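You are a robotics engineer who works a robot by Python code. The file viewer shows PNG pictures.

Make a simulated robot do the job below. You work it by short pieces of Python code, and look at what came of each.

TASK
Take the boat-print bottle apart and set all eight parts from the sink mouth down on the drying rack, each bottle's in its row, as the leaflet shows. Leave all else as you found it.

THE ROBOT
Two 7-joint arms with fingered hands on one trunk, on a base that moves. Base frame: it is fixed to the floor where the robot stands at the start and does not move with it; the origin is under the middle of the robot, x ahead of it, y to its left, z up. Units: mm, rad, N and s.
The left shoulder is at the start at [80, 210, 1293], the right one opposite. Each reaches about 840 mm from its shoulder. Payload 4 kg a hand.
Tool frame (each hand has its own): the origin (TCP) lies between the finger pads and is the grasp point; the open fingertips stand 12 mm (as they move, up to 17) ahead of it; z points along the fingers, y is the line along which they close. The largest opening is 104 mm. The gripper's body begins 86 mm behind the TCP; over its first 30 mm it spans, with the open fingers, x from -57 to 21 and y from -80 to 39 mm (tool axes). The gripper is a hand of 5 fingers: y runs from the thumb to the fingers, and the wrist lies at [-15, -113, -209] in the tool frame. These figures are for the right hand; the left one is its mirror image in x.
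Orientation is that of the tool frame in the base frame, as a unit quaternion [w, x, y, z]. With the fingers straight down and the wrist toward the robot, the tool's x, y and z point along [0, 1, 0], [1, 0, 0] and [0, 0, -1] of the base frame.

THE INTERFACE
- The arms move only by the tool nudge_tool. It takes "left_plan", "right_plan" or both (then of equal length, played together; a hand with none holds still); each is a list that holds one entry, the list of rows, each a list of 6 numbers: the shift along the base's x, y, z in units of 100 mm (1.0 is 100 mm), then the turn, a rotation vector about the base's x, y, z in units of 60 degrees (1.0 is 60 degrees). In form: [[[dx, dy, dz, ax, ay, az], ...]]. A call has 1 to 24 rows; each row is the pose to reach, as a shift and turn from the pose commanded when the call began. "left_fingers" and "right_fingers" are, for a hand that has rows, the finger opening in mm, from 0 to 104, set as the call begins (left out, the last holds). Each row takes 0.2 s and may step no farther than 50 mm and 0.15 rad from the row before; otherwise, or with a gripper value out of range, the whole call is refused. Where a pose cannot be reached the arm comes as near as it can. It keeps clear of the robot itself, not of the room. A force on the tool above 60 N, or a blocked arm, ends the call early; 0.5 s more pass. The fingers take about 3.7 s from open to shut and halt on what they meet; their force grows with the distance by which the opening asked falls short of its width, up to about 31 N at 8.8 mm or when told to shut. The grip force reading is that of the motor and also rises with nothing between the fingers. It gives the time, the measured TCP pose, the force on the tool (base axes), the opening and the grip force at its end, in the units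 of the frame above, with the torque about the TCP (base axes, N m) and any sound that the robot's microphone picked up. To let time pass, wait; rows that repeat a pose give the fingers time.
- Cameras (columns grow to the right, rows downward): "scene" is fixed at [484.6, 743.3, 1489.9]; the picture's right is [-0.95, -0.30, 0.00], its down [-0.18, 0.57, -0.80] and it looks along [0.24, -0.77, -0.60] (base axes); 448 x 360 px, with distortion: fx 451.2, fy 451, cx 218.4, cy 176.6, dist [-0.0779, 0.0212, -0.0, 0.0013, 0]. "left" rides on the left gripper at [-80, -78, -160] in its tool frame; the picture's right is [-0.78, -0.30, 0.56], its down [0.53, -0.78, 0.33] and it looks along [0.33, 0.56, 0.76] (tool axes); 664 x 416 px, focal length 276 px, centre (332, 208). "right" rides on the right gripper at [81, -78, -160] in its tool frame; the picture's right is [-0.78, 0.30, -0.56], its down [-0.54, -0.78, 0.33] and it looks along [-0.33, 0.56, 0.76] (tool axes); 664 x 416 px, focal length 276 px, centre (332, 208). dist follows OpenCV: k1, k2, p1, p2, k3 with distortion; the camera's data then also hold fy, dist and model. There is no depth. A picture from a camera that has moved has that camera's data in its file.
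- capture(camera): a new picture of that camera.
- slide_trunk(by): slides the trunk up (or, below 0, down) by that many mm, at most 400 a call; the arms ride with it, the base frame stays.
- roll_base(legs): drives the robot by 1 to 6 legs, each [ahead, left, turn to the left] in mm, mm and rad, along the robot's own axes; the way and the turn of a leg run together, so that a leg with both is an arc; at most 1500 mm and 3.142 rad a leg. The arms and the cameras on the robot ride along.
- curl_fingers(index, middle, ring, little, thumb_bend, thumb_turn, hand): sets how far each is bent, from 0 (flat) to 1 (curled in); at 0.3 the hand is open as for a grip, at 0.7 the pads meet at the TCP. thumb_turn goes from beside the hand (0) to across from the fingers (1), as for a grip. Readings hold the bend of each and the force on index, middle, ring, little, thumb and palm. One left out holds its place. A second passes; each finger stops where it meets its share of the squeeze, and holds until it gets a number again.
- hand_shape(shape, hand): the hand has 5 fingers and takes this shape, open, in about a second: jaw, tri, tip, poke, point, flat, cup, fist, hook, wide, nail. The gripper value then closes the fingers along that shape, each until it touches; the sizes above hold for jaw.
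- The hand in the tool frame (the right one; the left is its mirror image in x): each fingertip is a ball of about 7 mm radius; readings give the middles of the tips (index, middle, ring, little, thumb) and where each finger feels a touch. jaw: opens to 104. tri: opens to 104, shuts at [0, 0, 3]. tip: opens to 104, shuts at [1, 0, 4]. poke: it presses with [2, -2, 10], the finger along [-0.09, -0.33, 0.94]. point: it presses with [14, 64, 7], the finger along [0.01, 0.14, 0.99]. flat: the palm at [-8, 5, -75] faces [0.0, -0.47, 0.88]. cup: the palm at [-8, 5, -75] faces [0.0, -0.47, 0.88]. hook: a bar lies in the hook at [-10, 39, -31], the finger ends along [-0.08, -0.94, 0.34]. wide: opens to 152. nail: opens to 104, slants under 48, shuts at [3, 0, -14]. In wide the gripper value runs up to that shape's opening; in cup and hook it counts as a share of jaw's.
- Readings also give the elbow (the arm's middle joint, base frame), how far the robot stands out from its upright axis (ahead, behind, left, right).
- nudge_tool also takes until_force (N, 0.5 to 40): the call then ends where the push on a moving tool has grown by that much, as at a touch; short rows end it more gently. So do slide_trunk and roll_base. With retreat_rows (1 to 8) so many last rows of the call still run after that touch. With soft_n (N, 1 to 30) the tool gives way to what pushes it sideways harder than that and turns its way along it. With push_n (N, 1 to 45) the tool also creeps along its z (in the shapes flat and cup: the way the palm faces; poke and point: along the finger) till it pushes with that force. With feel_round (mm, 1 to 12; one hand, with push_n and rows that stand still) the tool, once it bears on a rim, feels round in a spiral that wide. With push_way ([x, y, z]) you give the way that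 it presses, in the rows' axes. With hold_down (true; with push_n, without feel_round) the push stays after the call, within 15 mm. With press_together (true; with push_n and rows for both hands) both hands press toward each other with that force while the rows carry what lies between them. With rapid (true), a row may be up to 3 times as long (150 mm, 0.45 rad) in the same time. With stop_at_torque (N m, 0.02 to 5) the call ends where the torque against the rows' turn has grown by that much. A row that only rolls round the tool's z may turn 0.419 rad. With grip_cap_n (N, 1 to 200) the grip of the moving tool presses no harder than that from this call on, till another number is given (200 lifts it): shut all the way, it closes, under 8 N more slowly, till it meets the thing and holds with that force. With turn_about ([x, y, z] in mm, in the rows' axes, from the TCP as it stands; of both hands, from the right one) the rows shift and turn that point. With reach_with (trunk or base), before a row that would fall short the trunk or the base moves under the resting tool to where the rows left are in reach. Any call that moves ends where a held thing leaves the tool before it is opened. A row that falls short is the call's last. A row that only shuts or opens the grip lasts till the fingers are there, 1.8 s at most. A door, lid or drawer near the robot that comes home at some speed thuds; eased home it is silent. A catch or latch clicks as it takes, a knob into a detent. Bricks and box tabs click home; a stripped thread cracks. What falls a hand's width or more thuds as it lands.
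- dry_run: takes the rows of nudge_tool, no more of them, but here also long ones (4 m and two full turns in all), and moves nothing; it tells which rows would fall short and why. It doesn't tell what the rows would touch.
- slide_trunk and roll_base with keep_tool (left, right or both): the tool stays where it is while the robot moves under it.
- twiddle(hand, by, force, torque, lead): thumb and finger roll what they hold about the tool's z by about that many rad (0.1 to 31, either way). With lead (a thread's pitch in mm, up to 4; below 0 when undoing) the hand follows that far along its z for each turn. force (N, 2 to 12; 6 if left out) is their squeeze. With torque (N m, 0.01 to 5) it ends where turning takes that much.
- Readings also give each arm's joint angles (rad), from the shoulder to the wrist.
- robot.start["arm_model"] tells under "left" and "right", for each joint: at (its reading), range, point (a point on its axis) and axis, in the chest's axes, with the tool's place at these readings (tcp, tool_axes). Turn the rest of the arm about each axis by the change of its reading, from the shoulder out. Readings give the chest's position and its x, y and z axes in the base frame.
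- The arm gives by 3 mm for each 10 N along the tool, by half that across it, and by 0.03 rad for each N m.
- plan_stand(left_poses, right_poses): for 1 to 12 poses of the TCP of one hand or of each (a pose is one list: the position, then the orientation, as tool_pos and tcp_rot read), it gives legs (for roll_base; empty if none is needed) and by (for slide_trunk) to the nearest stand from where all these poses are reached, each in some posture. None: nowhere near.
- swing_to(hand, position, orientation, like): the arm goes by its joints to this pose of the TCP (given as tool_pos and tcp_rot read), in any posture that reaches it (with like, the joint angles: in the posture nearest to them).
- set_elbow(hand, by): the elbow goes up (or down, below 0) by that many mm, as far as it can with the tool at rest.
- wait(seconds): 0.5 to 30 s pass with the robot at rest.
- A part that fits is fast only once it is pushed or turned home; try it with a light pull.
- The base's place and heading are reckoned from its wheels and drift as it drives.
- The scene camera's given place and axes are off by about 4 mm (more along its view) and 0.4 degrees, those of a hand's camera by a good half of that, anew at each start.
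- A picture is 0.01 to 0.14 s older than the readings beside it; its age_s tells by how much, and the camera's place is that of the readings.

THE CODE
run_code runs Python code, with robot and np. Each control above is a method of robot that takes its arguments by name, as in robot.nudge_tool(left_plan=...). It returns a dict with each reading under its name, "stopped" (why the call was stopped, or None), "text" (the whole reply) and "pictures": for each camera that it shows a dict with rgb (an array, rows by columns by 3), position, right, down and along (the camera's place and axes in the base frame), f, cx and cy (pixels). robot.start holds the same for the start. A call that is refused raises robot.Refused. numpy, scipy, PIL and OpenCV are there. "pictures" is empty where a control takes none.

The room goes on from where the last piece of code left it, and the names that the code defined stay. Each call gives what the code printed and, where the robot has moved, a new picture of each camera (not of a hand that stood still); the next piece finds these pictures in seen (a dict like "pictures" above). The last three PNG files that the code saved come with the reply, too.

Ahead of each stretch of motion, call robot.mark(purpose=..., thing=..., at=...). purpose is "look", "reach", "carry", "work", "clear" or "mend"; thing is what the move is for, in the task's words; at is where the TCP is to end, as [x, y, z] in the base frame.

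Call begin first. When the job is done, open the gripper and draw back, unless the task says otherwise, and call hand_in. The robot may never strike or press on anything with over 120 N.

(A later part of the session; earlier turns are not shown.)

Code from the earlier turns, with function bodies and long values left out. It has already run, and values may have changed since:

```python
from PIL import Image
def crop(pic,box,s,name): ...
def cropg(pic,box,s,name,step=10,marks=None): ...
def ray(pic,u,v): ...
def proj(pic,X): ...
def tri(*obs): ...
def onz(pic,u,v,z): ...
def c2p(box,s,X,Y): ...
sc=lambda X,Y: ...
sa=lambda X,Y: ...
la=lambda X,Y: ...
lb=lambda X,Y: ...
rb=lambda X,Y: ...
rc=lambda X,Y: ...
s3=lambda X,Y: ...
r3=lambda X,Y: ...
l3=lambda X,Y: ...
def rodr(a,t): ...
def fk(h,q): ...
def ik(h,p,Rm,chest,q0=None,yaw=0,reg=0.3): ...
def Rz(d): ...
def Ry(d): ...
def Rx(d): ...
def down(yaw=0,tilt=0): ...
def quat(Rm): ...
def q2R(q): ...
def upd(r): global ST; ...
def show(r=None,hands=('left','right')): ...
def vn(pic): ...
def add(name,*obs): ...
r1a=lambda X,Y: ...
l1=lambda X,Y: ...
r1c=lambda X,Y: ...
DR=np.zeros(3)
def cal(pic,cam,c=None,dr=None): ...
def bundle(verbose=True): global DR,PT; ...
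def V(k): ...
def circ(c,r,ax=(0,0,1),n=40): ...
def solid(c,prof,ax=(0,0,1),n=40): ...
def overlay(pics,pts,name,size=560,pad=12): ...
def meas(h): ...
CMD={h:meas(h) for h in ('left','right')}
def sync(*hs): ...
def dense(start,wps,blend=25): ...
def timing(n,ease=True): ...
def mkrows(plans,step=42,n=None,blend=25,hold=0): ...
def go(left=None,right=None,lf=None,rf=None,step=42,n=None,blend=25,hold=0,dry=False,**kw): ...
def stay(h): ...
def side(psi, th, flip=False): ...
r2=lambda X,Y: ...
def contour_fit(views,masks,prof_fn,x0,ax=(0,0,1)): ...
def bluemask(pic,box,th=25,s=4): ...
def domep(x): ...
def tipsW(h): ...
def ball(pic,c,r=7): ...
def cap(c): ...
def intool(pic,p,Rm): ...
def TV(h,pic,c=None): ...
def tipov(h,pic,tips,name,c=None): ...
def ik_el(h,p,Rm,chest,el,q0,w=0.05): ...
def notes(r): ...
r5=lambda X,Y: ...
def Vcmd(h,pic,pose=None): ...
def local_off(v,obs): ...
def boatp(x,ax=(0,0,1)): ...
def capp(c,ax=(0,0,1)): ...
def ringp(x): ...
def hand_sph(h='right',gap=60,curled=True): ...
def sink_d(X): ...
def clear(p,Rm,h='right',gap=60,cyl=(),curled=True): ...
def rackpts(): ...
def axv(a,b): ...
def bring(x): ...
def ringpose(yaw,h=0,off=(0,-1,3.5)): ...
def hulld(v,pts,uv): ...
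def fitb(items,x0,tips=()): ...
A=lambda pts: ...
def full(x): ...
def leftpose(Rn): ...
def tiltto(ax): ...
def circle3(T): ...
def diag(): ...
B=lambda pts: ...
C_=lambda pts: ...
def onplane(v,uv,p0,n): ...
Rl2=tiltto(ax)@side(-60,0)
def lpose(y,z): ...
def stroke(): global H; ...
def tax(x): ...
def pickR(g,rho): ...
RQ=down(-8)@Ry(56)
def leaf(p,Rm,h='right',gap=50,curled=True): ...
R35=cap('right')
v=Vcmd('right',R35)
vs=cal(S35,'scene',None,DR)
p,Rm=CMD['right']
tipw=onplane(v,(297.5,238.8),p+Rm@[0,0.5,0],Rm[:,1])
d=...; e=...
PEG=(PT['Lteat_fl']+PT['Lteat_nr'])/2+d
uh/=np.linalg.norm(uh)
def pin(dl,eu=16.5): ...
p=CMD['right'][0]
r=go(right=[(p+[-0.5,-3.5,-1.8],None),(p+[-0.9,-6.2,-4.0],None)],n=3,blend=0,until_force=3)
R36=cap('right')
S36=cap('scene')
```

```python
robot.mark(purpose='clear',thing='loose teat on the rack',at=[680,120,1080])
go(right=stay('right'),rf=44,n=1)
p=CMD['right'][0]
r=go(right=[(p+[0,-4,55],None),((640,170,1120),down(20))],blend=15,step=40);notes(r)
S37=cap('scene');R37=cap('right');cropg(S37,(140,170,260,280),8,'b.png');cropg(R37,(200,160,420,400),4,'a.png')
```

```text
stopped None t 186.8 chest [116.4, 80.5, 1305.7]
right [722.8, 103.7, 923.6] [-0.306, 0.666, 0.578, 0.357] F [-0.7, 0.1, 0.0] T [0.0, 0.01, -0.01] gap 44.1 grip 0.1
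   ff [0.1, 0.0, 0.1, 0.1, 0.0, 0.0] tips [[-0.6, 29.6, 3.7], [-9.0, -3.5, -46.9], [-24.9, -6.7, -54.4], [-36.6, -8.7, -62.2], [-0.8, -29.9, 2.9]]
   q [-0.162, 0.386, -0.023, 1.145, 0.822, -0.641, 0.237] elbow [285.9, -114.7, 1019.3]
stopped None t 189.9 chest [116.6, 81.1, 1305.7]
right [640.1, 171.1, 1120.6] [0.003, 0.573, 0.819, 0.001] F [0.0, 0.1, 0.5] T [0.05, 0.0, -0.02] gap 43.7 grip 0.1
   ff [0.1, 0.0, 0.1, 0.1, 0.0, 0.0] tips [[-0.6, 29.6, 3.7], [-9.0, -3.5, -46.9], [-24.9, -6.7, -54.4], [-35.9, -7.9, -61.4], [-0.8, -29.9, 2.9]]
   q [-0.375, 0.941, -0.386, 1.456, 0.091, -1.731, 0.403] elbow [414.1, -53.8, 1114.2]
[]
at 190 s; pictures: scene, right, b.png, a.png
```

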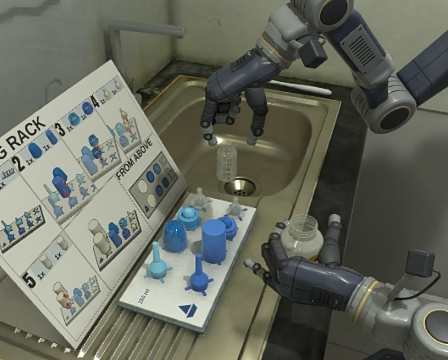

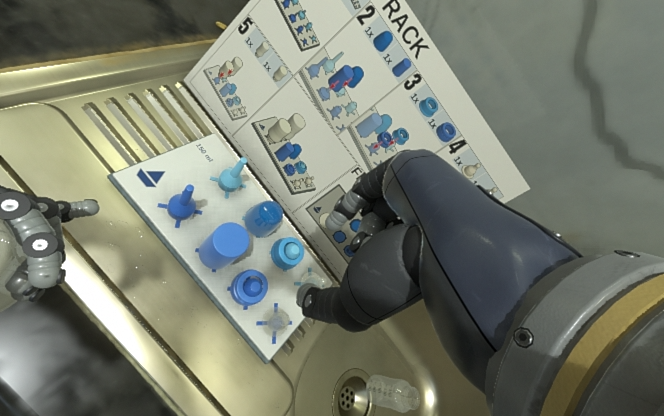

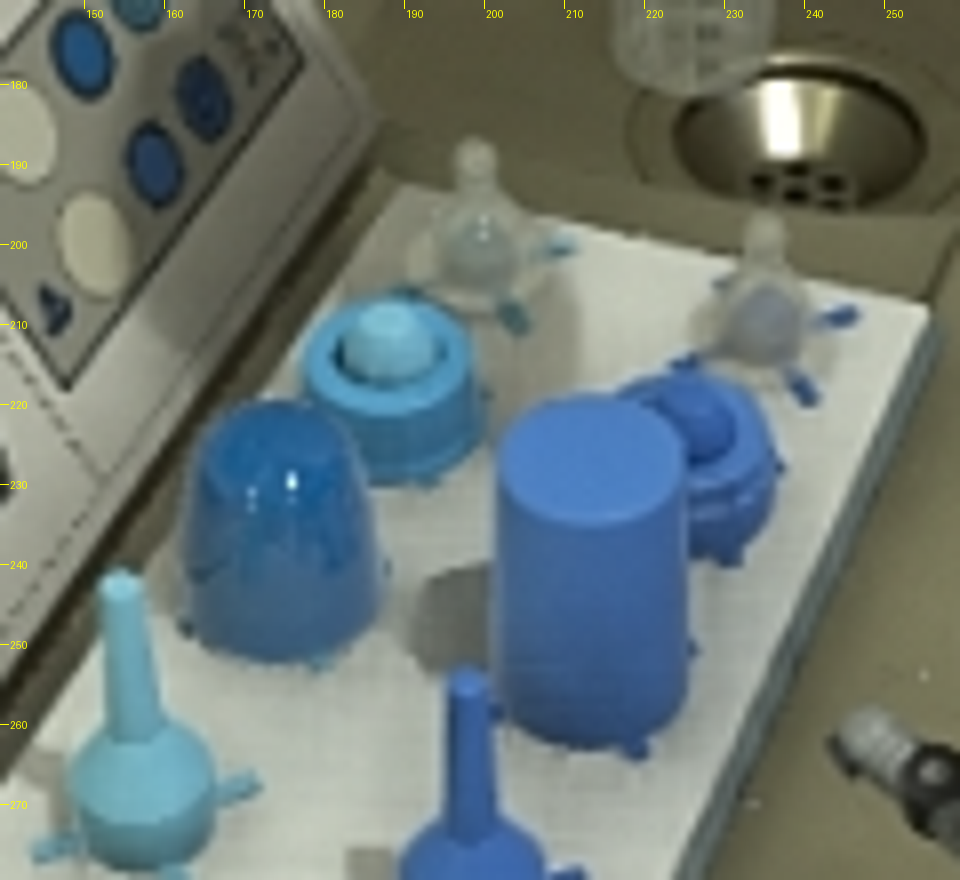

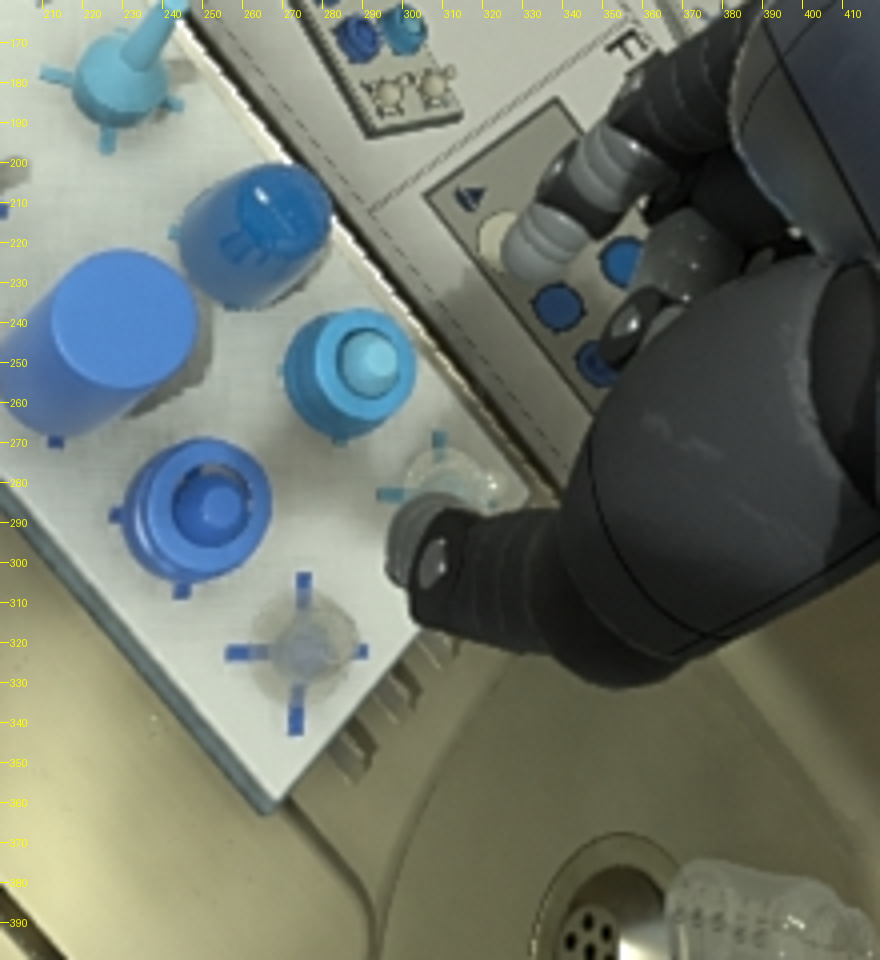

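```python
RC=np.array([507.0,303.0,1092.0]);OFF=(0,-1.2,3.5)
robot.mark(purpose='reach',thing='neck of the boat-print bottle',at=ringpose(20,0,OFF)[0].round().tolist())
r=upd(robot.hand_shape(shape='tri',hand='right'))
CMD['right']=(np.array([639.8,170.8,1120.6]),down(20))
r=go(right=[((560,250,1122),None),ringpose(20,26,OFF),ringpose(20,18,OFF)],rf=56,blend=10,n=8);notes(r)
L38=cap('left');R38=cap('right');vr=Vcmd('right',R38);vl=Vcmd('left',L38,(np.array([534.6,266.1,1054.0]),meas('left')[1]))
NECK=[(7,16.7),(7,15.3),(-8,16.7)]
overlay([vr,vl],solid(RC,NECK),'a.png',size=850,pad=25)
```

```text
stopped None t 192.9 chest [116.6, 80.1, 1305.1]
right [508.4, 304.6, 1114.0] [0.003, 0.573, 0.819, 0.002] F [-0.4, -0.4, 0.0] T [-0.02, 0.01, 0.01] gap 56.5 grip 0.0
   ff [0.1, 0.0, 0.0, 0.1, 0.1, 0.0] tips [[7.4, 35.5, 4.1], [-10.0, 34.9, 3.9], [-24.9, -6.7, -54.4], [-35.9, -7.9, -61.4], [0.9, -35.8, 3.6]]
   q [-0.757, 0.976, -0.49, 1.395, -0.052, -1.827, 0.775] elbow [373.6, 25.0, 1122.8]
[]
a.png (259, 212, 357, 310) 8.673469387755102
a.png (288, 157, 408, 277) 7.083333333333333
at 193 s; pictures: scene, right, a.png
```

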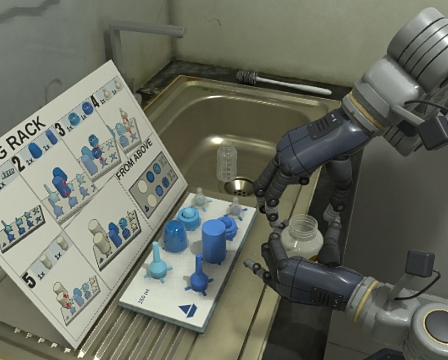

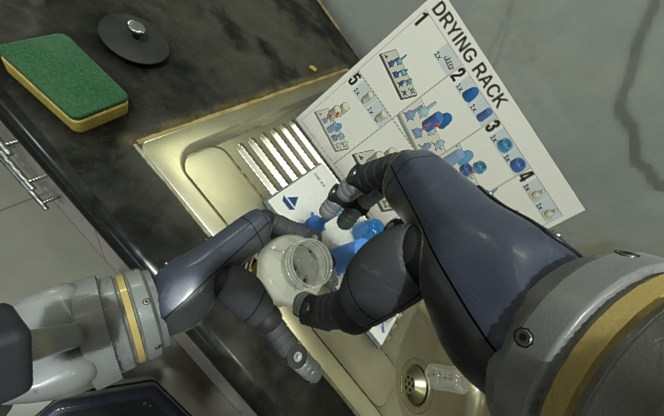

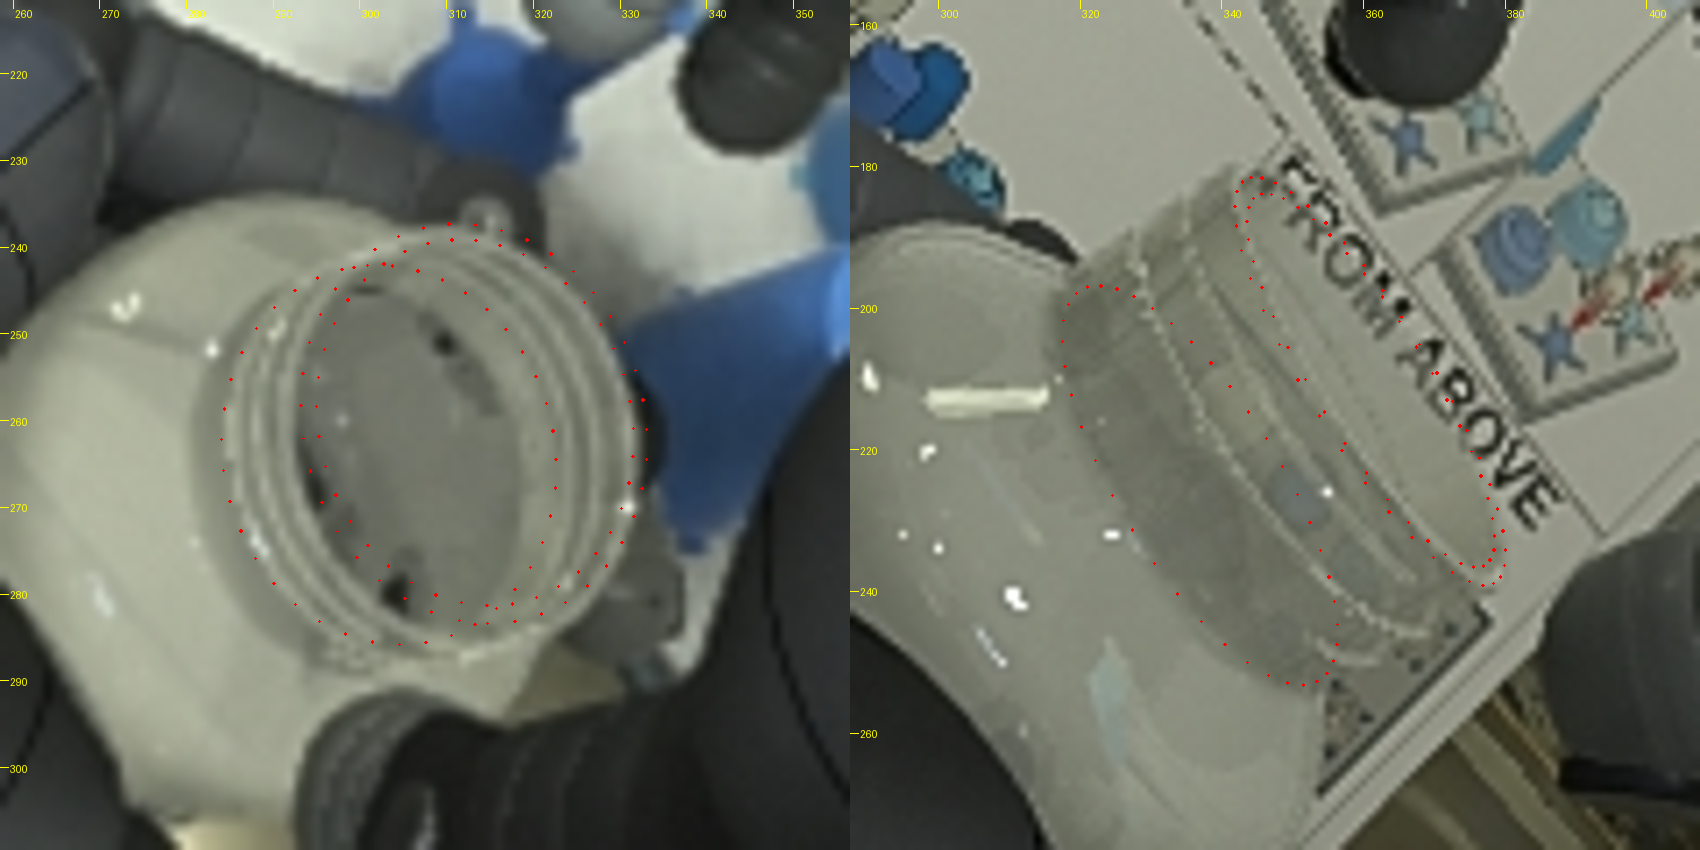

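```python
c0=proj(vr,RC+[0,0,7])[0];c=onz(vr,c0[0]-1.3,c0[1]+1.7,1098.7);print(c);RC=np.r_[c[:2],1091.3]
go(right=[ringpose(20,0,OFF)],n=3)
r=go(right=stay('right'),rf=0,n=1,grip_cap_n=16);diag()
if r['right_grip_force']>10 and r['right_finger_gap']>20:
    robot.mark(purpose='clear',thing='left hand from the body of the boat-print bottle',at=[540,305,1075])
    r=upd(robot.curl_fingers(index=0.3,middle=0.3,ring=0.3,hand='left'));show(r);notes(r);print(r['left_bend'])
```

```text
[ 505.5  302.8 1098.7]
stopped None t 193.7 chest [116.5, 80.2, 1305.1]
right [507.4, 303.3, 1095.8] [0.002, 0.574, 0.819, 0.001] F [0.6, -0.2, 0.1] T [-0.05, 0.01, -0.02] gap 56.5 grip 0.0
   ff [0.0, 0.0, 0.0, 0.0, 0.1, 0.1] tips [[7.4, 35.5, 4.1], [-10.0, 34.9, 3.9], [-24.9, -6.7, -54.4], [-35.9, -7.9, -61.4], [0.9, -35.8, 3.6]]
   q [-0.754, 0.93, -0.501, 1.401, -0.066, -1.792, 0.789] elbow [368.2, 20.6, 1113.4]
stopped None t 195.6 chest [116.5, 80.2, 1305.1]
right [507.0, 302.5, 1094.5] [0.002, 0.574, 0.819, 0.002] F [0.0, 0.0, 0.0] T [0.02, -0.01, 0.0] gap 27.9 grip 15.5
   ff [7.3, 6.2, 0.0, 0.0, 14.2, 0.0] tips [[9.2, 18.8, 3.9], [-9.6, 18.6, 3.7], [-24.5, -6.5, -59.9], [-37.0, -6.8, -65.1], [0.2, -23.9, 2.6]]
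   q [-0.754, 0.927, -0.501, 1.403, -0.066, -1.794, 0.789] elbow [368.3, 20.4, 1110.9]
touch [[7.1, 15.2, 4.4], [-8.3, 14.9, 3.8], [-0.5, -18.8, 2.9]] F tool [ 0.   0.1 -0.1] Tz 0.0 -0.07
centre [-0.287 -0.998] ang [25, -27, -1]
stopped None t 196.9 chest [116.5, 80.2, 1305.1]
left [533.2, 265.7, 1053.6] [0.615, 0.341, 0.612, -0.361] F [-2.2, -0.7, -1.0] T [-0.01, -0.03, 0.08] gap 111.0 grip 0.7
   ff [0.0, 0.0, 0.0, 0.0, 1.9, 0.0] tips [[-9.8, 50.2, 4.0], [11.5, 48.5, 5.2], [21.1, 42.2, 1.5], [42.2, 53.6, -18.3], [-0.5, -75.5, -6.2]]
   q [-0.175, -0.49, 0.485, 1.908, 1.916, -0.686, -0.133] elbow [38.2, 307.3, 1052.5]
right [507.2, 303.2, 1094.2] [0.003, 0.574, 0.819, 0.003] F [1.7, -0.9, 0.8] T [-0.01, -0.06, -0.01] gap 26.8 grip 15.9
   ff [9.1, 8.3, 0.0, 0.0, 15.3, 0.1] tips [[7.8, 19.3, 3.1], [-9.6, 18.6, 3.7], [-25.8, -4.3, -65.6], [-36.8, -4.8, -70.1], [0.2, -23.9, 2.6]]
   q [-0.752, 0.929, -0.501, 1.403, -0.068, -1.792, 0.789] elbow [368.0, 20.5, 1113.7]
[]
[0.37, 0.38, 0.43, 0.33, 0.0, 0.97]
at 197 s; pictures: scene, right, left
```

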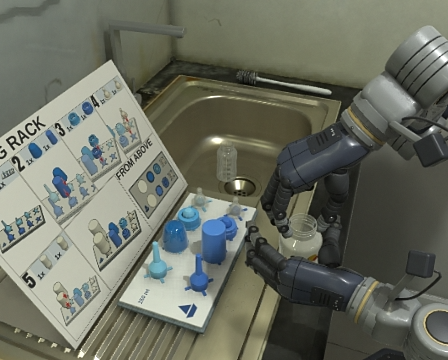

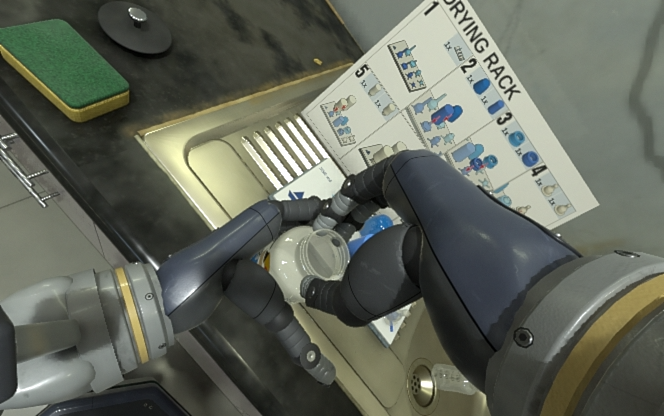

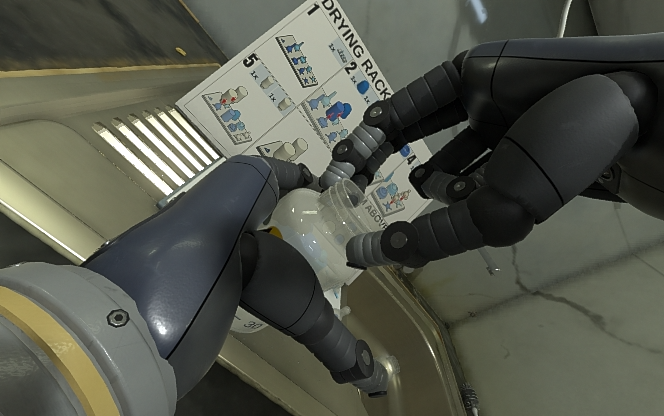

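```python
CMD['left']=(np.array([534.3,266.0,1053.9]),Rl2);CMD['right']=(np.array([507.1,303.1,1094.9]),down(20))
N=np.array([545,160,1075.]);RH=down(10)@Ry(90);U=RH[:,2];RLH=side(-80,0);print(U,RLH[:,2])
p=CMD['right'][0]
robot.mark(purpose='carry',thing='boat-print bottle, turned over from hand to hand',at=N.tolist())
wr=[(p+[19,-23,0],None),((553,222,1092),None),((550,180,1085),down(15)@Ry(25)),(N,RH)]
go(right=wr,left=[(N+128*U,RLH)],dry=True,blend=15)
```

```text
[-0.174  0.985 -0.   ] [ 0.174 -0.985  0.   ]
every row is in reach
left fingertips at the last pose, as now bent (base frame): [[572.0, 291.0, 1084.0], [571.0, 290.0, 1064.0], [564.0, 291.0, 1054.0], [572.0, 313.0, 1032.0], [447.0, 278.0, 1075.0]]
right fingertips at the last pose, as now bent (base frame): [[562.0, 167.0, 1083.0], [562.0, 167.0, 1066.0], [552.0, 94.0, 1050.0], [551.0, 90.0, 1038.0], [520.0, 159.0, 1075.0]]
left 0 [ 534.  267. 1055.] 0.0 [-0.2  -0.47  0.52  1.9   1.88 -0.71 -0.09] el [  43.  311. 1046.] wr [ 332.  393. 1040.]
left 3 [ 532.  270. 1059.] 0.0 [-0.24 -0.43  0.62  1.88  1.86 -0.83 -0.04] el [  54.  313. 1040.] wr [ 339.  410. 1044.]
left 6 [ 529.  274. 1063.] 0.0 [-0.29 -0.39  0.72  1.85  1.83 -0.95  0.  ] el [  69.  313. 1033.] wr [ 347.  427. 1048.]
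left 9 [ 527.  278. 1067.] 0.0 [-0.33 -0.33  0.83  1.82  1.79 -1.08  0.04] el [  86.  312. 1025.] wr [ 355.  443. 1052.]
left 12 [ 525.  282. 1071.] 0.0 [-0.37 -0.25  0.94  1.78  1.75 -1.23  0.07] el [ 107.  306. 1018.] wr [ 364.  458. 1056.]
left 15 [ 523.  286. 1075.] 0.0 [-0.4  -0.16  1.05  1.75  1.69 -1.38  0.1 ] el [ 133.  297. 1011.] wr [ 373.  471. 1060.]
left 16 [ 523.  286. 1075.] 0.0 [-0.4  -0.15  1.07  1.74  1.68 -1.4   0.1 ] el [ 137.  295. 1010.] wr [ 375.  472. 1060.]
right 0 [ 520.  288. 1095.] 0.0 [-0.71  0.92 -0.49  1.42 -0.05 -1.79  0.74] el [ 373.   11. 1109.] wr [ 418.  235. 1304.]
right 3 [ 552.  209. 1090.] 0.0 [-0.49  0.74 -0.4   1.67  0.04 -1.75  0.62] el [ 365.  -48. 1072.] wr [ 457.  132. 1295.]
right 6 [ 550.  179. 1085.] 0.0 [-0.37  0.52 -0.23  1.86  0.25 -1.57  0.64] el [ 318.  -86. 1036.] wr [ 468.   43. 1262.]
right 9 [ 548.  173. 1081.] 0.0 [-0.3   0.31 -0.1   1.89  0.55 -1.31  0.59] el [ 265. -110. 1014.] wr [ 474.  -15. 1208.]
right 12 [ 547.  167. 1078.] 0.0 [-0.25  0.14 -0.02  1.82  0.95 -1.05  0.44] el [ 215. -125. 1006.] wr [ 475.  -53. 1139.]
right 15 [ 545.  161. 1075.] 0.0 [-0.24  0.03  0.01  1.68  1.41 -0.89  0.19] el [ 184. -132. 1005.] wr [ 471.  -66. 1069.]
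right 16 [ 545.  160. 1075.] 0.0 [-0.24  0.02  0.01  1.66  1.47 -0.88  0.15] el [ 182. -132. 1005.] wr [ 470.  -66. 1060.]
at 197 s; pictures: scene
```

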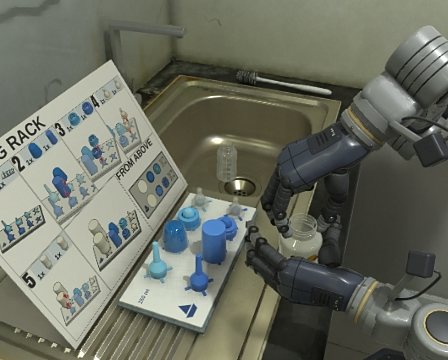

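```python
r=go(right=wr,left=[(N+128*U,RLH)],blend=15,n=20);notes(r)
r=upd(robot.hand_shape(shape='tri',hand='left'));show(r);diag()
L39=cap('left');R39=cap('right');S39=cap('scene')
BOT=[(0,17.3),(-14,17.3),(-28,28),(-87,28),(-92,24)]
vr=Vcmd('right',R39);vl=Vcmd('left',L39);vs=cal(S39,'scene',None,DR);vs['cy']+=2.3
mouth=N+RH@[0,-1,-4]
overlay([vr,vl,vs],solid(mouth,BOT,-U),'a.png',size=600)
```

```text
stopped None t 201.4 chest [116.6, 80.3, 1305.4]
left [521.0, 286.7, 1075.7] [0.545, 0.452, 0.541, -0.454] F [-0.4, 0.5, 0.3] T [0.02, -0.01, -0.02] gap 119.1 grip 0.2
   ff [0.0, 0.0, 0.0, 0.0, 0.1, 0.1] tips [[-6.4, 59.7, 2.8], [11.4, 58.9, 3.2], [28.6, 58.7, 0.9], [43.2, 55.5, -18.2], [-0.5, -75.5, -6.2]]
   q [-0.389, -0.176, 1.042, 1.754, 1.71, -1.377, 0.093] elbow [128.9, 299.4, 1012.5]
right [546.0, 158.0, 1074.1] [0.541, -0.456, -0.539, -0.456] F [0.2, 0.6, -0.4] T [-0.02, 0.01, 0.0] gap 26.8 grip 15.7
   ff [8.7, 7.6, 0.1, 0.0, 16.0, 0.0] tips [[7.8, 19.3, 3.1], [-9.6, 18.6, 3.7], [-25.8, -4.3, -65.6], [-36.8, -4.8, -70.1], [0.2, -23.9, 2.6]]
   q [-0.215, 0.01, -0.014, 1.676, 1.473, -0.867, 0.154] elbow [176.9, -132.0, 1005.9]
[]
stopped None t 202.3 chest [116.6, 80.3, 1305.4]
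left [521.1, 286.7, 1075.8] [0.545, 0.452, 0.541, -0.454] F [0.9, -0.9, 0.0] T [0.0, 0.01, 0.0] gap 102.1 grip 0.0
   ff [0.1, 0.0, 0.0, 0.0, 0.0, 0.0] tips [[-7.8, 58.9, 3.0], [9.1, 59.0, 4.2], [24.9, -8.3, -52.6], [35.8, -8.2, -54.7], [0.9, -60.0, 0.9]]
   q [-0.389, -0.176, 1.042, 1.754, 1.71, -1.375, 0.093] elbow [128.9, 299.4, 1012.5]
right [545.8, 158.2, 1074.4] [0.541, -0.457, -0.54, -0.456] F [-0.5, -1.0, 0.0] T [0.01, -0.03, 0.01] gap 26.8 grip 15.8
   ff [8.7, 7.6, 0.0, 0.1, 16.0, 0.0] tips [[7.8, 19.3, 3.1], [-9.6, 18.6, 3.7], [-25.8, -4.3, -65.6], [-36.8, -4.8, -70.1], [0.2, -23.9, 2.6]]
   q [-0.215, 0.012, -0.016, 1.677, 1.471, -0.869, 0.155] elbow [176.9, -132.0, 1005.9]
touch [[7.2, 15.2, 4.2], [-8.1, 15.2, 4.4], [0.1, -19.9, 3.1]] F tool [-0.  -0.7  0.1] Tz 0.01 0.0
centre [-0.45  -1.521] ang [25, -25, 2]
a.png (234, 202, 360, 328) 4.761904761904762
a.png (326, 218, 434, 326) 5.555555555555555
a.png (250, 148, 332, 230) 7.317073170731708
at 202 s; pictures: scene, right, left, a.png
```

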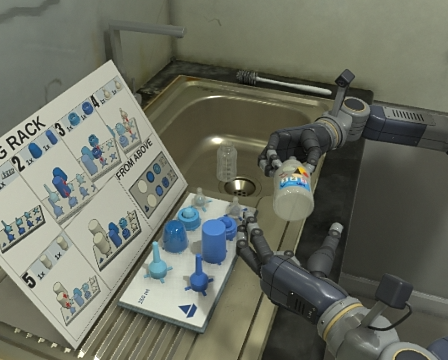

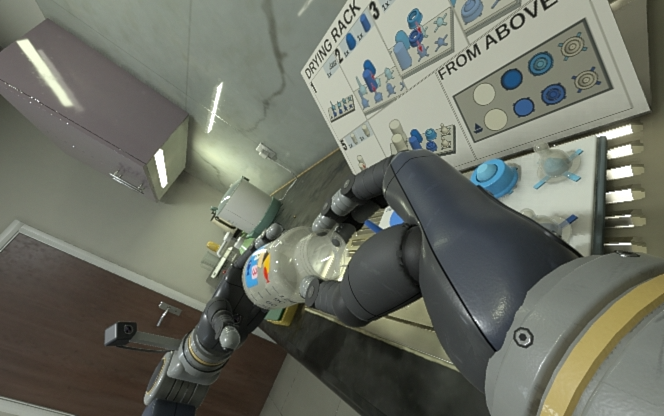

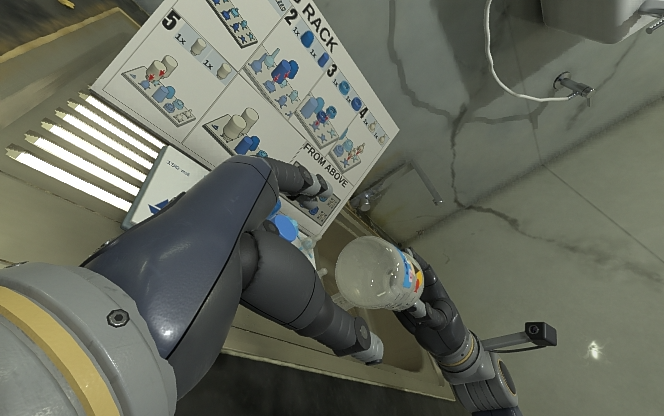

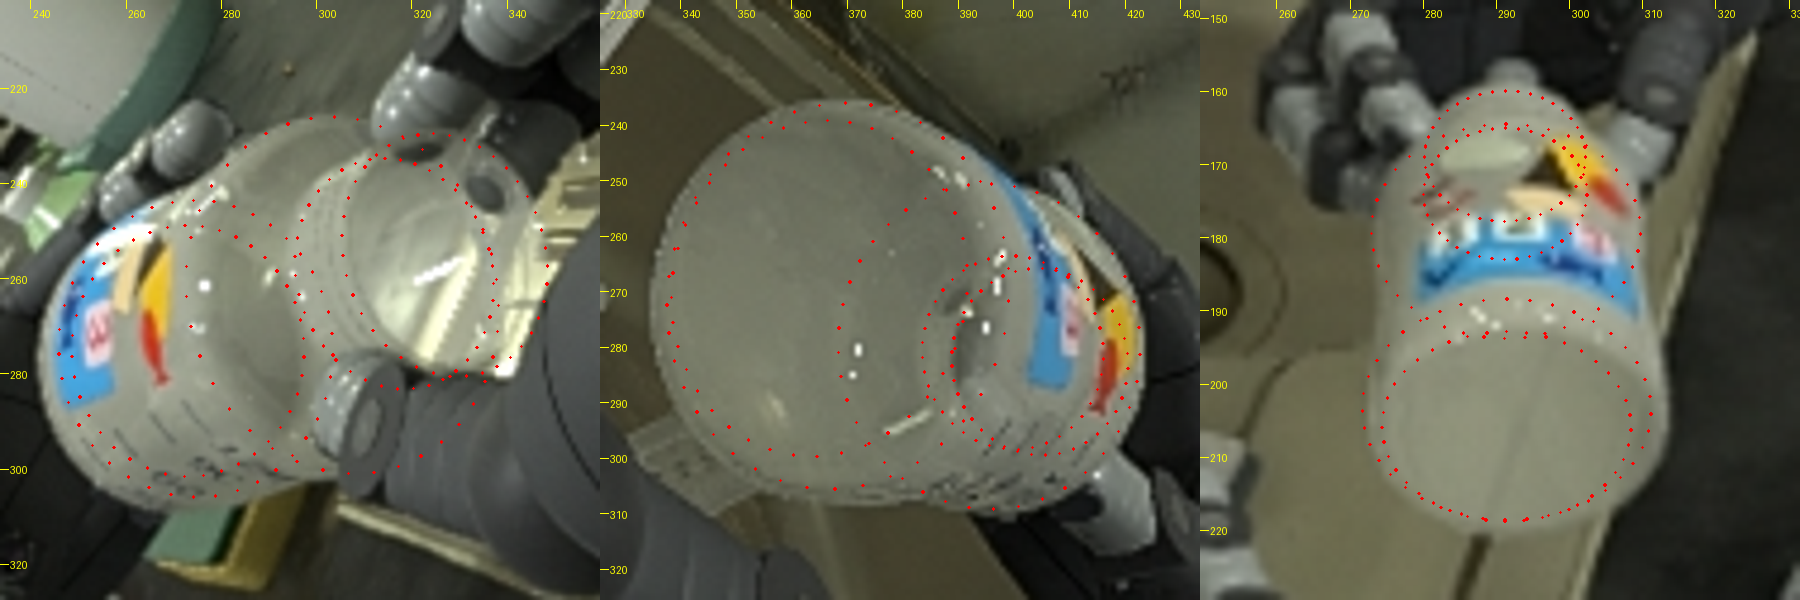

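```python
bot=mouth+92*U+RH@[-0.5,-0.5,0];RLH=side(-78.8,0)
tl=bot-RLH@[0,-1.2,-13]
robot.mark(purpose='reach',thing='bottom of the boat-print bottle',at=tl.round().tolist())
r=go(left=[(tl,RLH)],lf=78,n=6);notes(r)
r=go(left=stay('left'),lf=0,n=1,hold=1,grip_cap_n=16);show(r,['right']);print(r.get('left_touch'));diag()
```

```text
stopped None t 203.8 chest [116.4, 80.2, 1305.4]
left [531.3, 233.1, 1075.8] [0.551, 0.447, 0.545, -0.447] F [-0.6, 0.4, -1.7] T [-0.01, 0.02, -0.01] gap 79.2 grip 0.1
   ff [0.0, 0.1, 0.0, 0.0, 0.1, 0.1] tips [[-7.5, 45.8, 3.6], [9.4, 46.5, 3.7], [24.5, -5.8, -56.3], [36.7, -7.6, -62.5], [0.2, -47.3, 2.8]]
   q [-0.382, -0.293, 0.777, 1.84, 1.754, -1.084, 0.058] elbow [92.8, 315.8, 1020.7]
[]
stopped None t 206.1 chest [116.6, 80.2, 1305.4]
left [531.5, 233.0, 1075.5] [0.55, 0.448, 0.545, -0.447] F [-0.6, -0.1, 0.7] T [0.02, -0.01, 0.01] gap 47.5 grip 16.0
   ff [7.3, 7.8, 0.1, 0.0, 16.1, 0.1] tips [[-9.1, 29.1, 3.8], [8.4, 28.8, 4.0], [24.8, -8.4, -63.8], [36.3, -7.9, -67.7], [-0.2, -36.3, 3.4]]
   q [-0.382, -0.293, 0.777, 1.84, 1.754, -1.084, 0.058] elbow [92.8, 315.8, 1020.7]
stopped None t 206.1 chest [116.6, 80.2, 1305.4]
right [546.0, 158.2, 1074.4] [0.54, -0.457, -0.539, -0.456] F [0.8, 0.0, -0.3] T [0.0, 0.01, -0.06] gap 26.1 grip 16.0
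   ff [9.3, 7.5, 0.0, 0.1, 15.3, 0.0] tips [[7.8, 19.3, 3.1], [-8.8, 19.8, 3.9], [-25.8, -4.3, -65.6], [-36.8, -4.8, -70.1], [0.2, -23.9, 2.6]]
   q [-0.215, 0.012, -0.016, 1.677, 1.471, -0.866, 0.155] elbow [176.9, -132.0, 1005.9]
[[-7.7, 24.5, 4.0], [7.9, 24.9, 4.5], None, None, [0.0, -30.6, 3.1]]
touch [[6.8, 14.7, 3.8], [-7.6, 15.0, 3.6], [-0.4, -19.2, 3.0]] F tool [ 0.   0.4 -0. ] Tz -0.06 0.01
centre [-0.739 -1.413] ang [25, -23, 1]
at 206 s; pictures: scene, left
```

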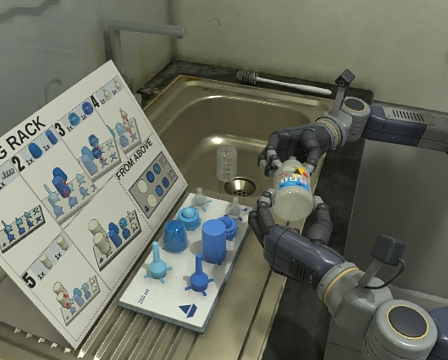

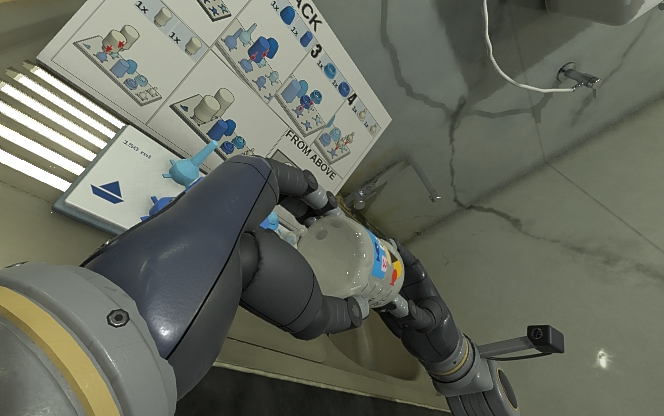

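```python
go(right=stay('right'),rf=56,n=1)
L40=cap('left')
RLd=down(-10);MT=np.array([0,-2.3,79]);tl2=np.array([656.8,292.3,990])-RLd@MT
robot.mark(purpose='carry',thing='boat-print bottle mouth down to its peg; right hand to the plain bottle',at=[659,292,988])
pl=CMD['left'][0]
wl=[(pl+25*U+[10,0,3],None),(tl2+[0,0,20],RLd),(tl2,None)]
wr=[(N-45*U,None),((750,-205,960),down(10)),((759.5,-224,905),None),((759.5,-224,872),None)]
r=go(left=wl,right=wr,blend=20,step=38);notes(r);print(r.get('left_touch'))
L41=cap('left');R41=cap('right');S41=cap('scene');vl=Vcmd('left',L41);vs=cal(S41,'scene',None,DR)
m=CMD['left'][0]+RLd@MT
cropg(L41,(270,190,470,350),5,'a.png',marks=proj(vl,np.vstack([rackpts(),solid(m,BOT,(0,0,-1))])))
cropg(S41,(150,180,250,310),8,'b.png',marks=proj(vs,np.vstack([rackpts(),solid(m,BOT,(0,0,-1))])))
```

```text
stopped None t 207.8 chest [116.6, 80.2, 1305.4]
right [545.9, 158.2, 1074.4] [0.541, -0.456, -0.539, -0.456] F [-0.1, 0.4, 0.1] T [0.01, 0.01, -0.01] gap 56.2 grip 0.2
   ff [0.1, 0.1, 0.1, 0.0, 0.0, 0.0] tips [[8.8, 34.9, 3.7], [-9.3, 34.5, 4.6], [-25.0, -6.5, -57.7], [-36.9, -7.8, -62.1], [0.2, -36.0, 2.7]]
   q [-0.215, 0.012, -0.016, 1.676, 1.471, -0.869, 0.155] elbow [176.9, -132.0, 1005.9]
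stopped None t 213.1 chest [118.3, 79.4, 1306.9]
left [659.5, 292.0, 1069.0] [0.002, 0.768, 0.64, 0.001] F [0.3, -0.2, 0.3] T [0.03, 0.01, 0.0] gap 47.7 grip 16.3
   ff [7.4, 8.2, 0.1, 0.0, 15.8, 0.0] tips [[-9.1, 29.1, 3.8], [8.4, 28.8, 4.0], [25.1, -4.1, -66.0], [37.4, -5.3, -69.7], [-1.2, -36.3, 3.4]]
   q [-0.134, 0.644, 0.321, 1.751, 0.03, -1.751, -0.351] elbow [358.8, 262.5, 1054.1]
right [759.5, -225.0, 870.9] [0.0, 0.644, 0.765, 0.0] F [0.2, -0.5, -0.4] T [-0.02, 0.01, -0.01] gap 56.2 grip 0.1
   ff [0.0, 0.0, 0.0, 0.0, 0.1, 0.0] tips [[8.8, 34.9, 3.7], [-9.3, 34.5, 4.6], [-25.7, -6.9, -56.0], [-36.9, -7.8, -62.1], [0.2, -36.0, 2.7]]
   q [0.307, 0.672, -0.063, 0.913, 0.344, -1.002, -0.517] elbow [357.3, -183.7, 1056.1]
[]
[[-7.9, 24.7, 4.0], [8.1, 25.2, 4.2], None, None, [0.1, -31.1, 2.9]]
at 213 s; pictures: scene, right, left, a.png, b.png
```

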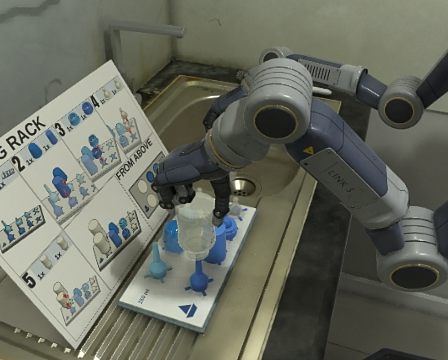

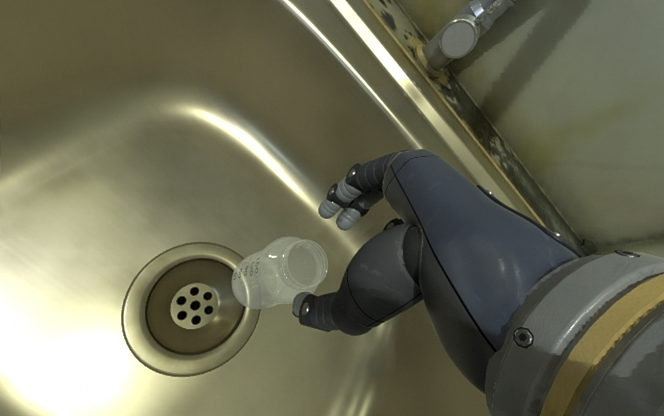

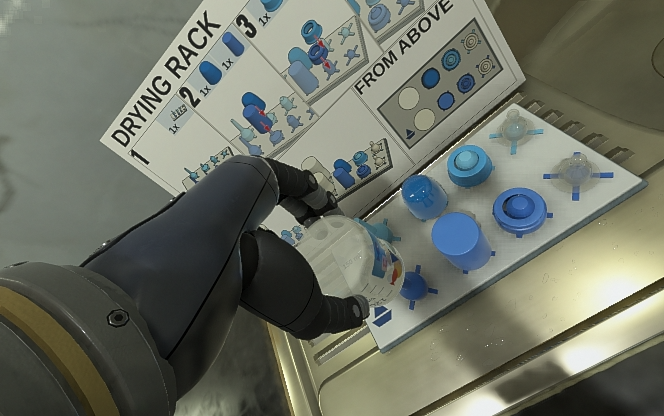

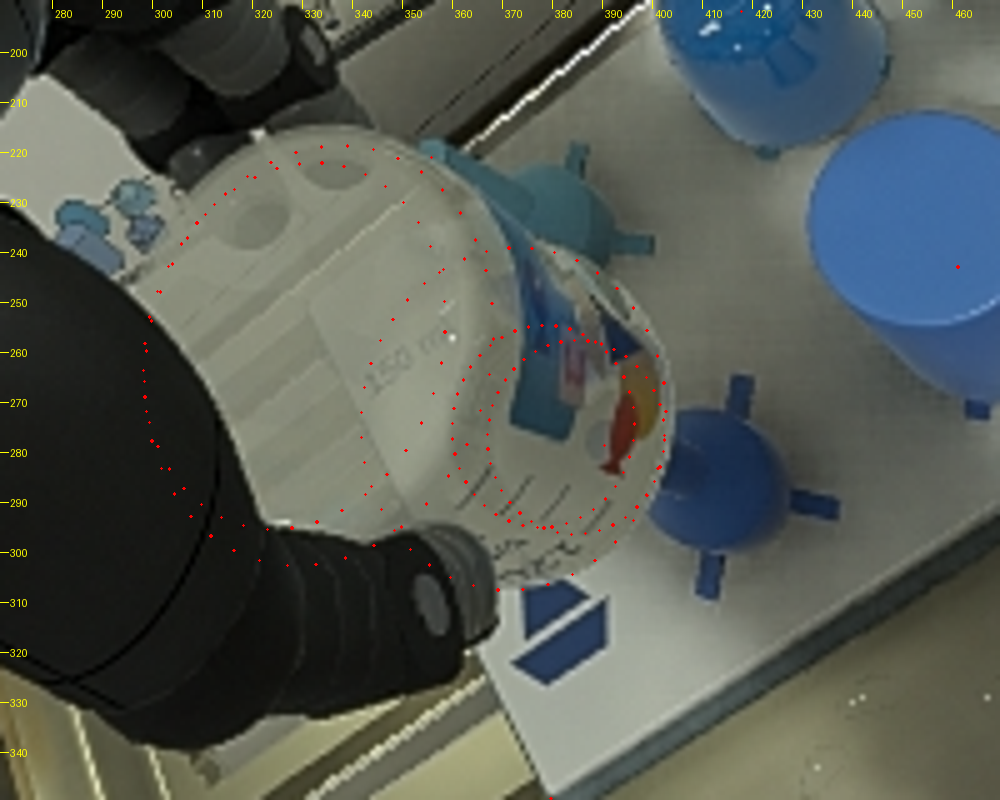

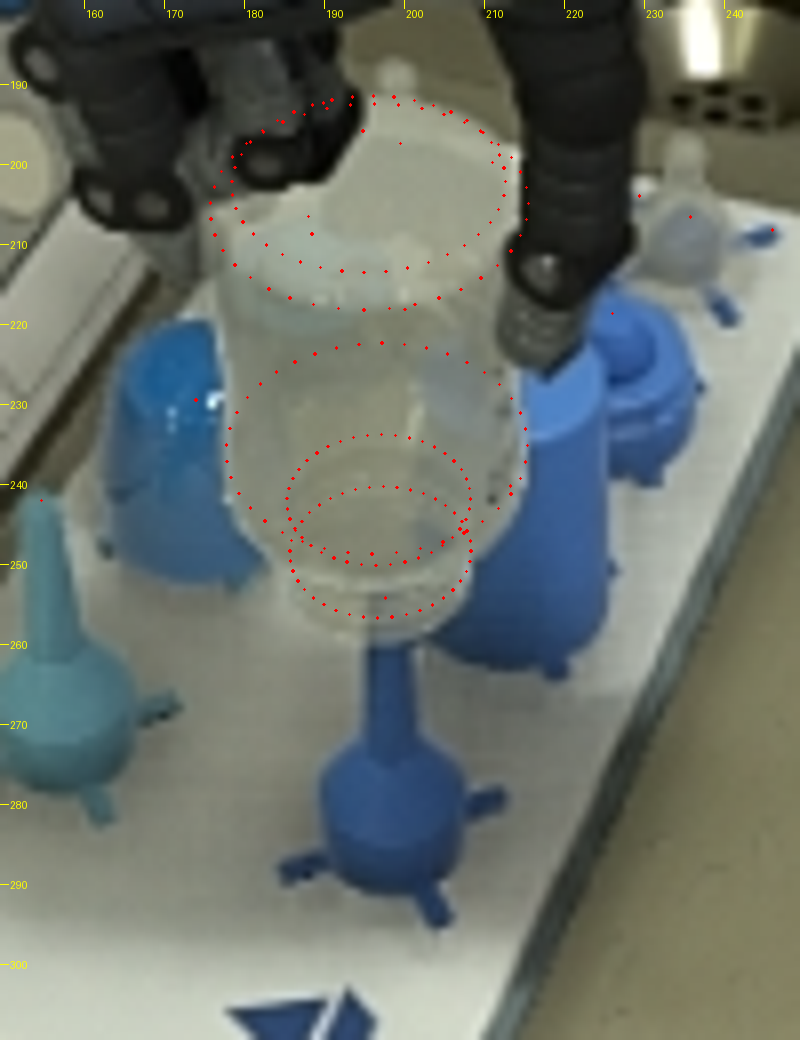

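```python
R42=cap('right');S42=cap('scene');L42=cap('left')
cropg(R42,(230,190,400,360),5,'a.png')
vs=cal(S42,'scene',None,DR)
m=np.array([758.6,-224,844])
overlay([Vcmd('right',R42),vs],solid(m,[(0,17.5),(-14,17.5),(-28,27),(-100,27)]),'b.png')
Image.fromarray(np.asarray(S42['rgb']).astype(np.uint8)).resize((1120,900),Image.BICUBIC).save('c.png')
```

```text
b.png (221, 215, 335, 329) 4.912280701754386
b.png (195, 129, 257, 191) 9.03225806451613
at 213 s; pictures: a.png, b.png, c.png
```

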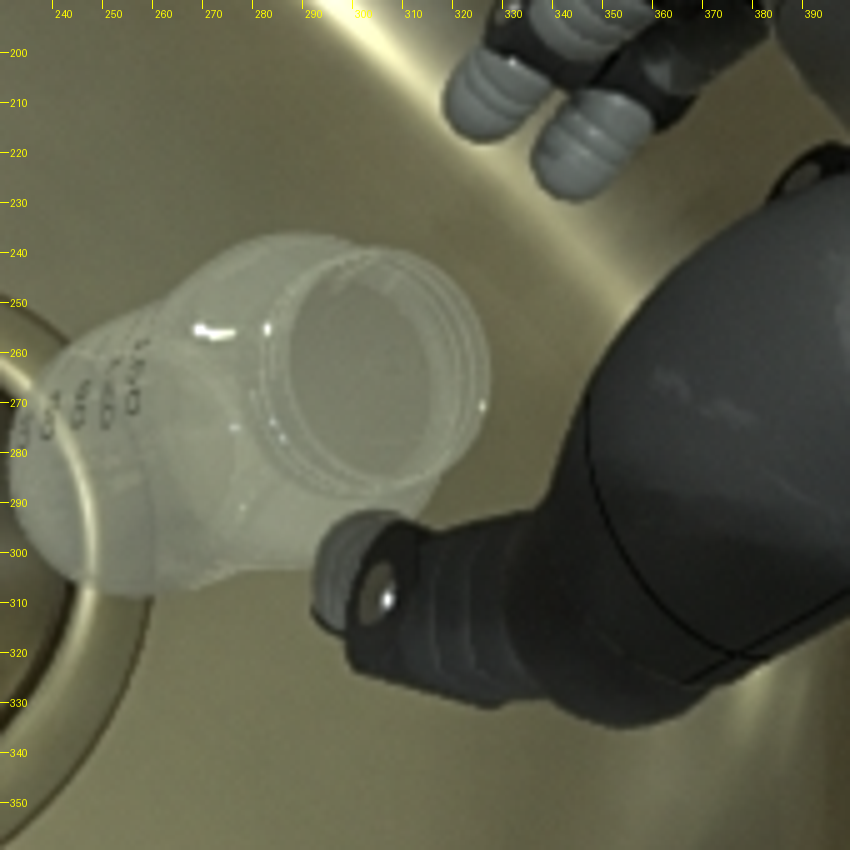

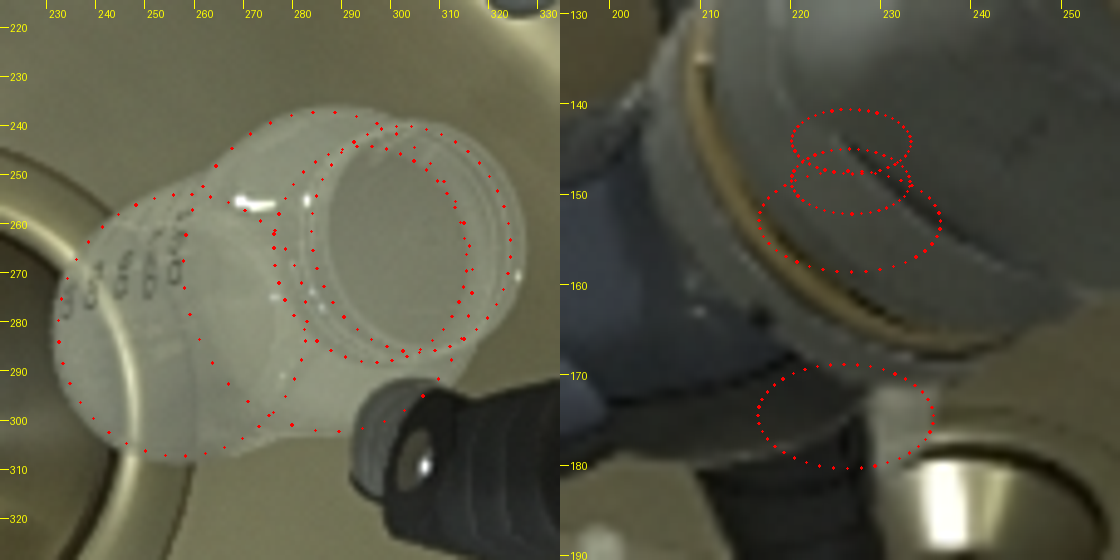

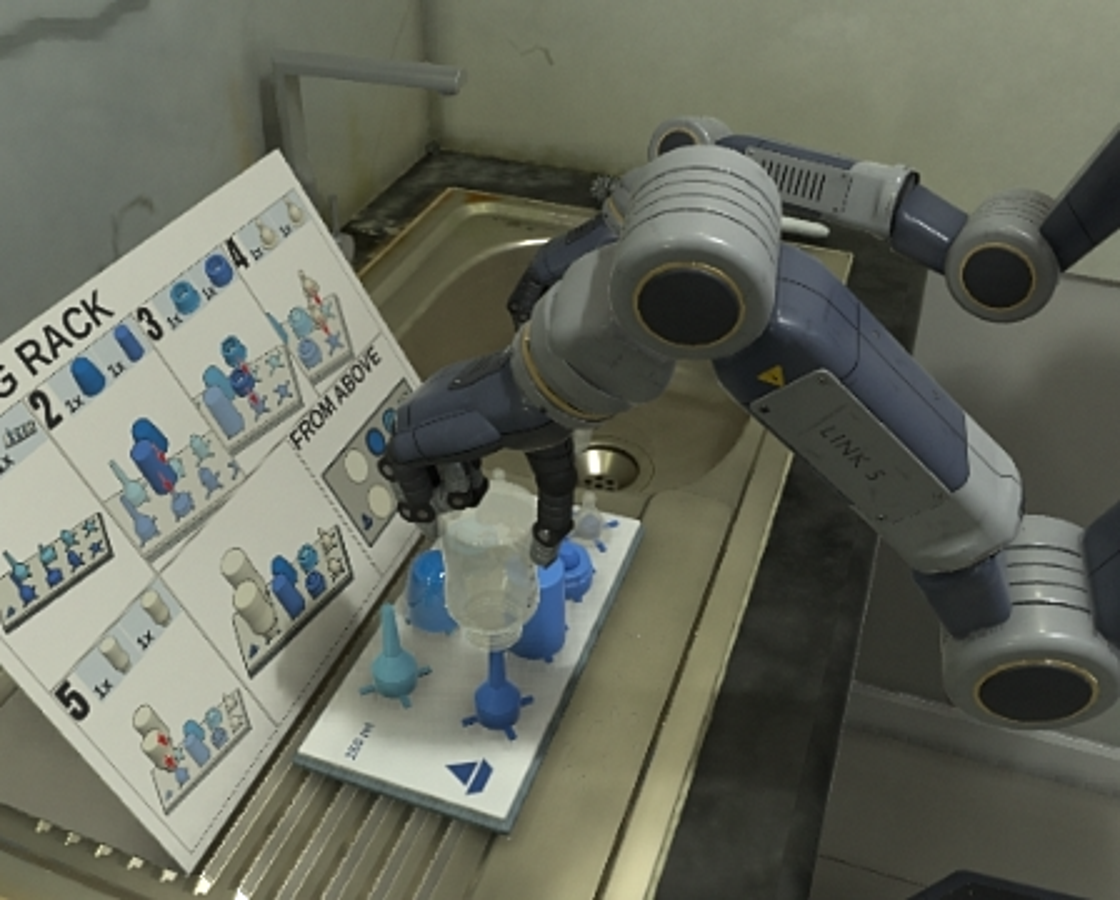

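```python
robot.mark(purpose='carry',thing='boat-print bottle',at=[658,292,988])
r=go(left=[((658.3,291.9,1024),None)],right=[((759.3,-223.6,841),None)],n=4)
L43=cap('left');S43=cap('scene');R43=cap('right')
p,Rm=CMD['left']
pts=solid(p+Rm@np.array(MT),BOT,Rm[:,2])
overlay([Vcmd('left',L43),cal(S43,'scene',None,DR)],np.vstack([pts,solid([656.3,292,909],[(0,14)])]),'a.png')
cropg(R43,(230,170,420,360),4,'b.png')
```

```text
stopped None t 214.3 chest [118.1, 79.5, 1307.4]
left [657.8, 292.1, 1024.0] [0.002, 0.768, 0.641, 0.001] F [-0.5, -1.1, -0.8] T [-0.03, -0.01, -0.01] gap 47.7 grip 16.1
   ff [7.4, 8.4, 0.1, 0.0, 15.8, 0.0] tips [[-9.1, 29.1, 3.8], [8.4, 28.8, 4.0], [25.1, -4.1, -66.0], [37.4, -5.3, -69.7], [-1.2, -36.3, 3.4]]
   q [-0.171, 0.531, 0.365, 1.728, 0.051, -1.616, -0.367] elbow [326.2, 257.7, 1037.7]
right [759.3, -223.9, 841.4] [0.0, 0.644, 0.765, 0.0] F [-0.1, 0.6, 0.7] T [0.02, 0.05, 0.01] gap 56.2 grip 0.0
   ff [0.1, 0.1, 0.0, 0.0, 0.1, 0.0] tips [[8.8, 34.9, 3.7], [-9.3, 34.5, 4.6], [-25.7, -6.9, -56.0], [-36.9, -7.8, -62.1], [0.2, -36.0, 2.7]]
   q [0.302, 0.663, -0.059, 0.824, 0.365, -0.909, -0.555] elbow [354.9, -180.3, 1058.9]
a.png (286, 194, 424, 332) 4.057971014492754
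a.png (147, 203, 245, 301) 5.714285714285714
at 214 s; pictures: scene, right, left, a.png, b.png
```

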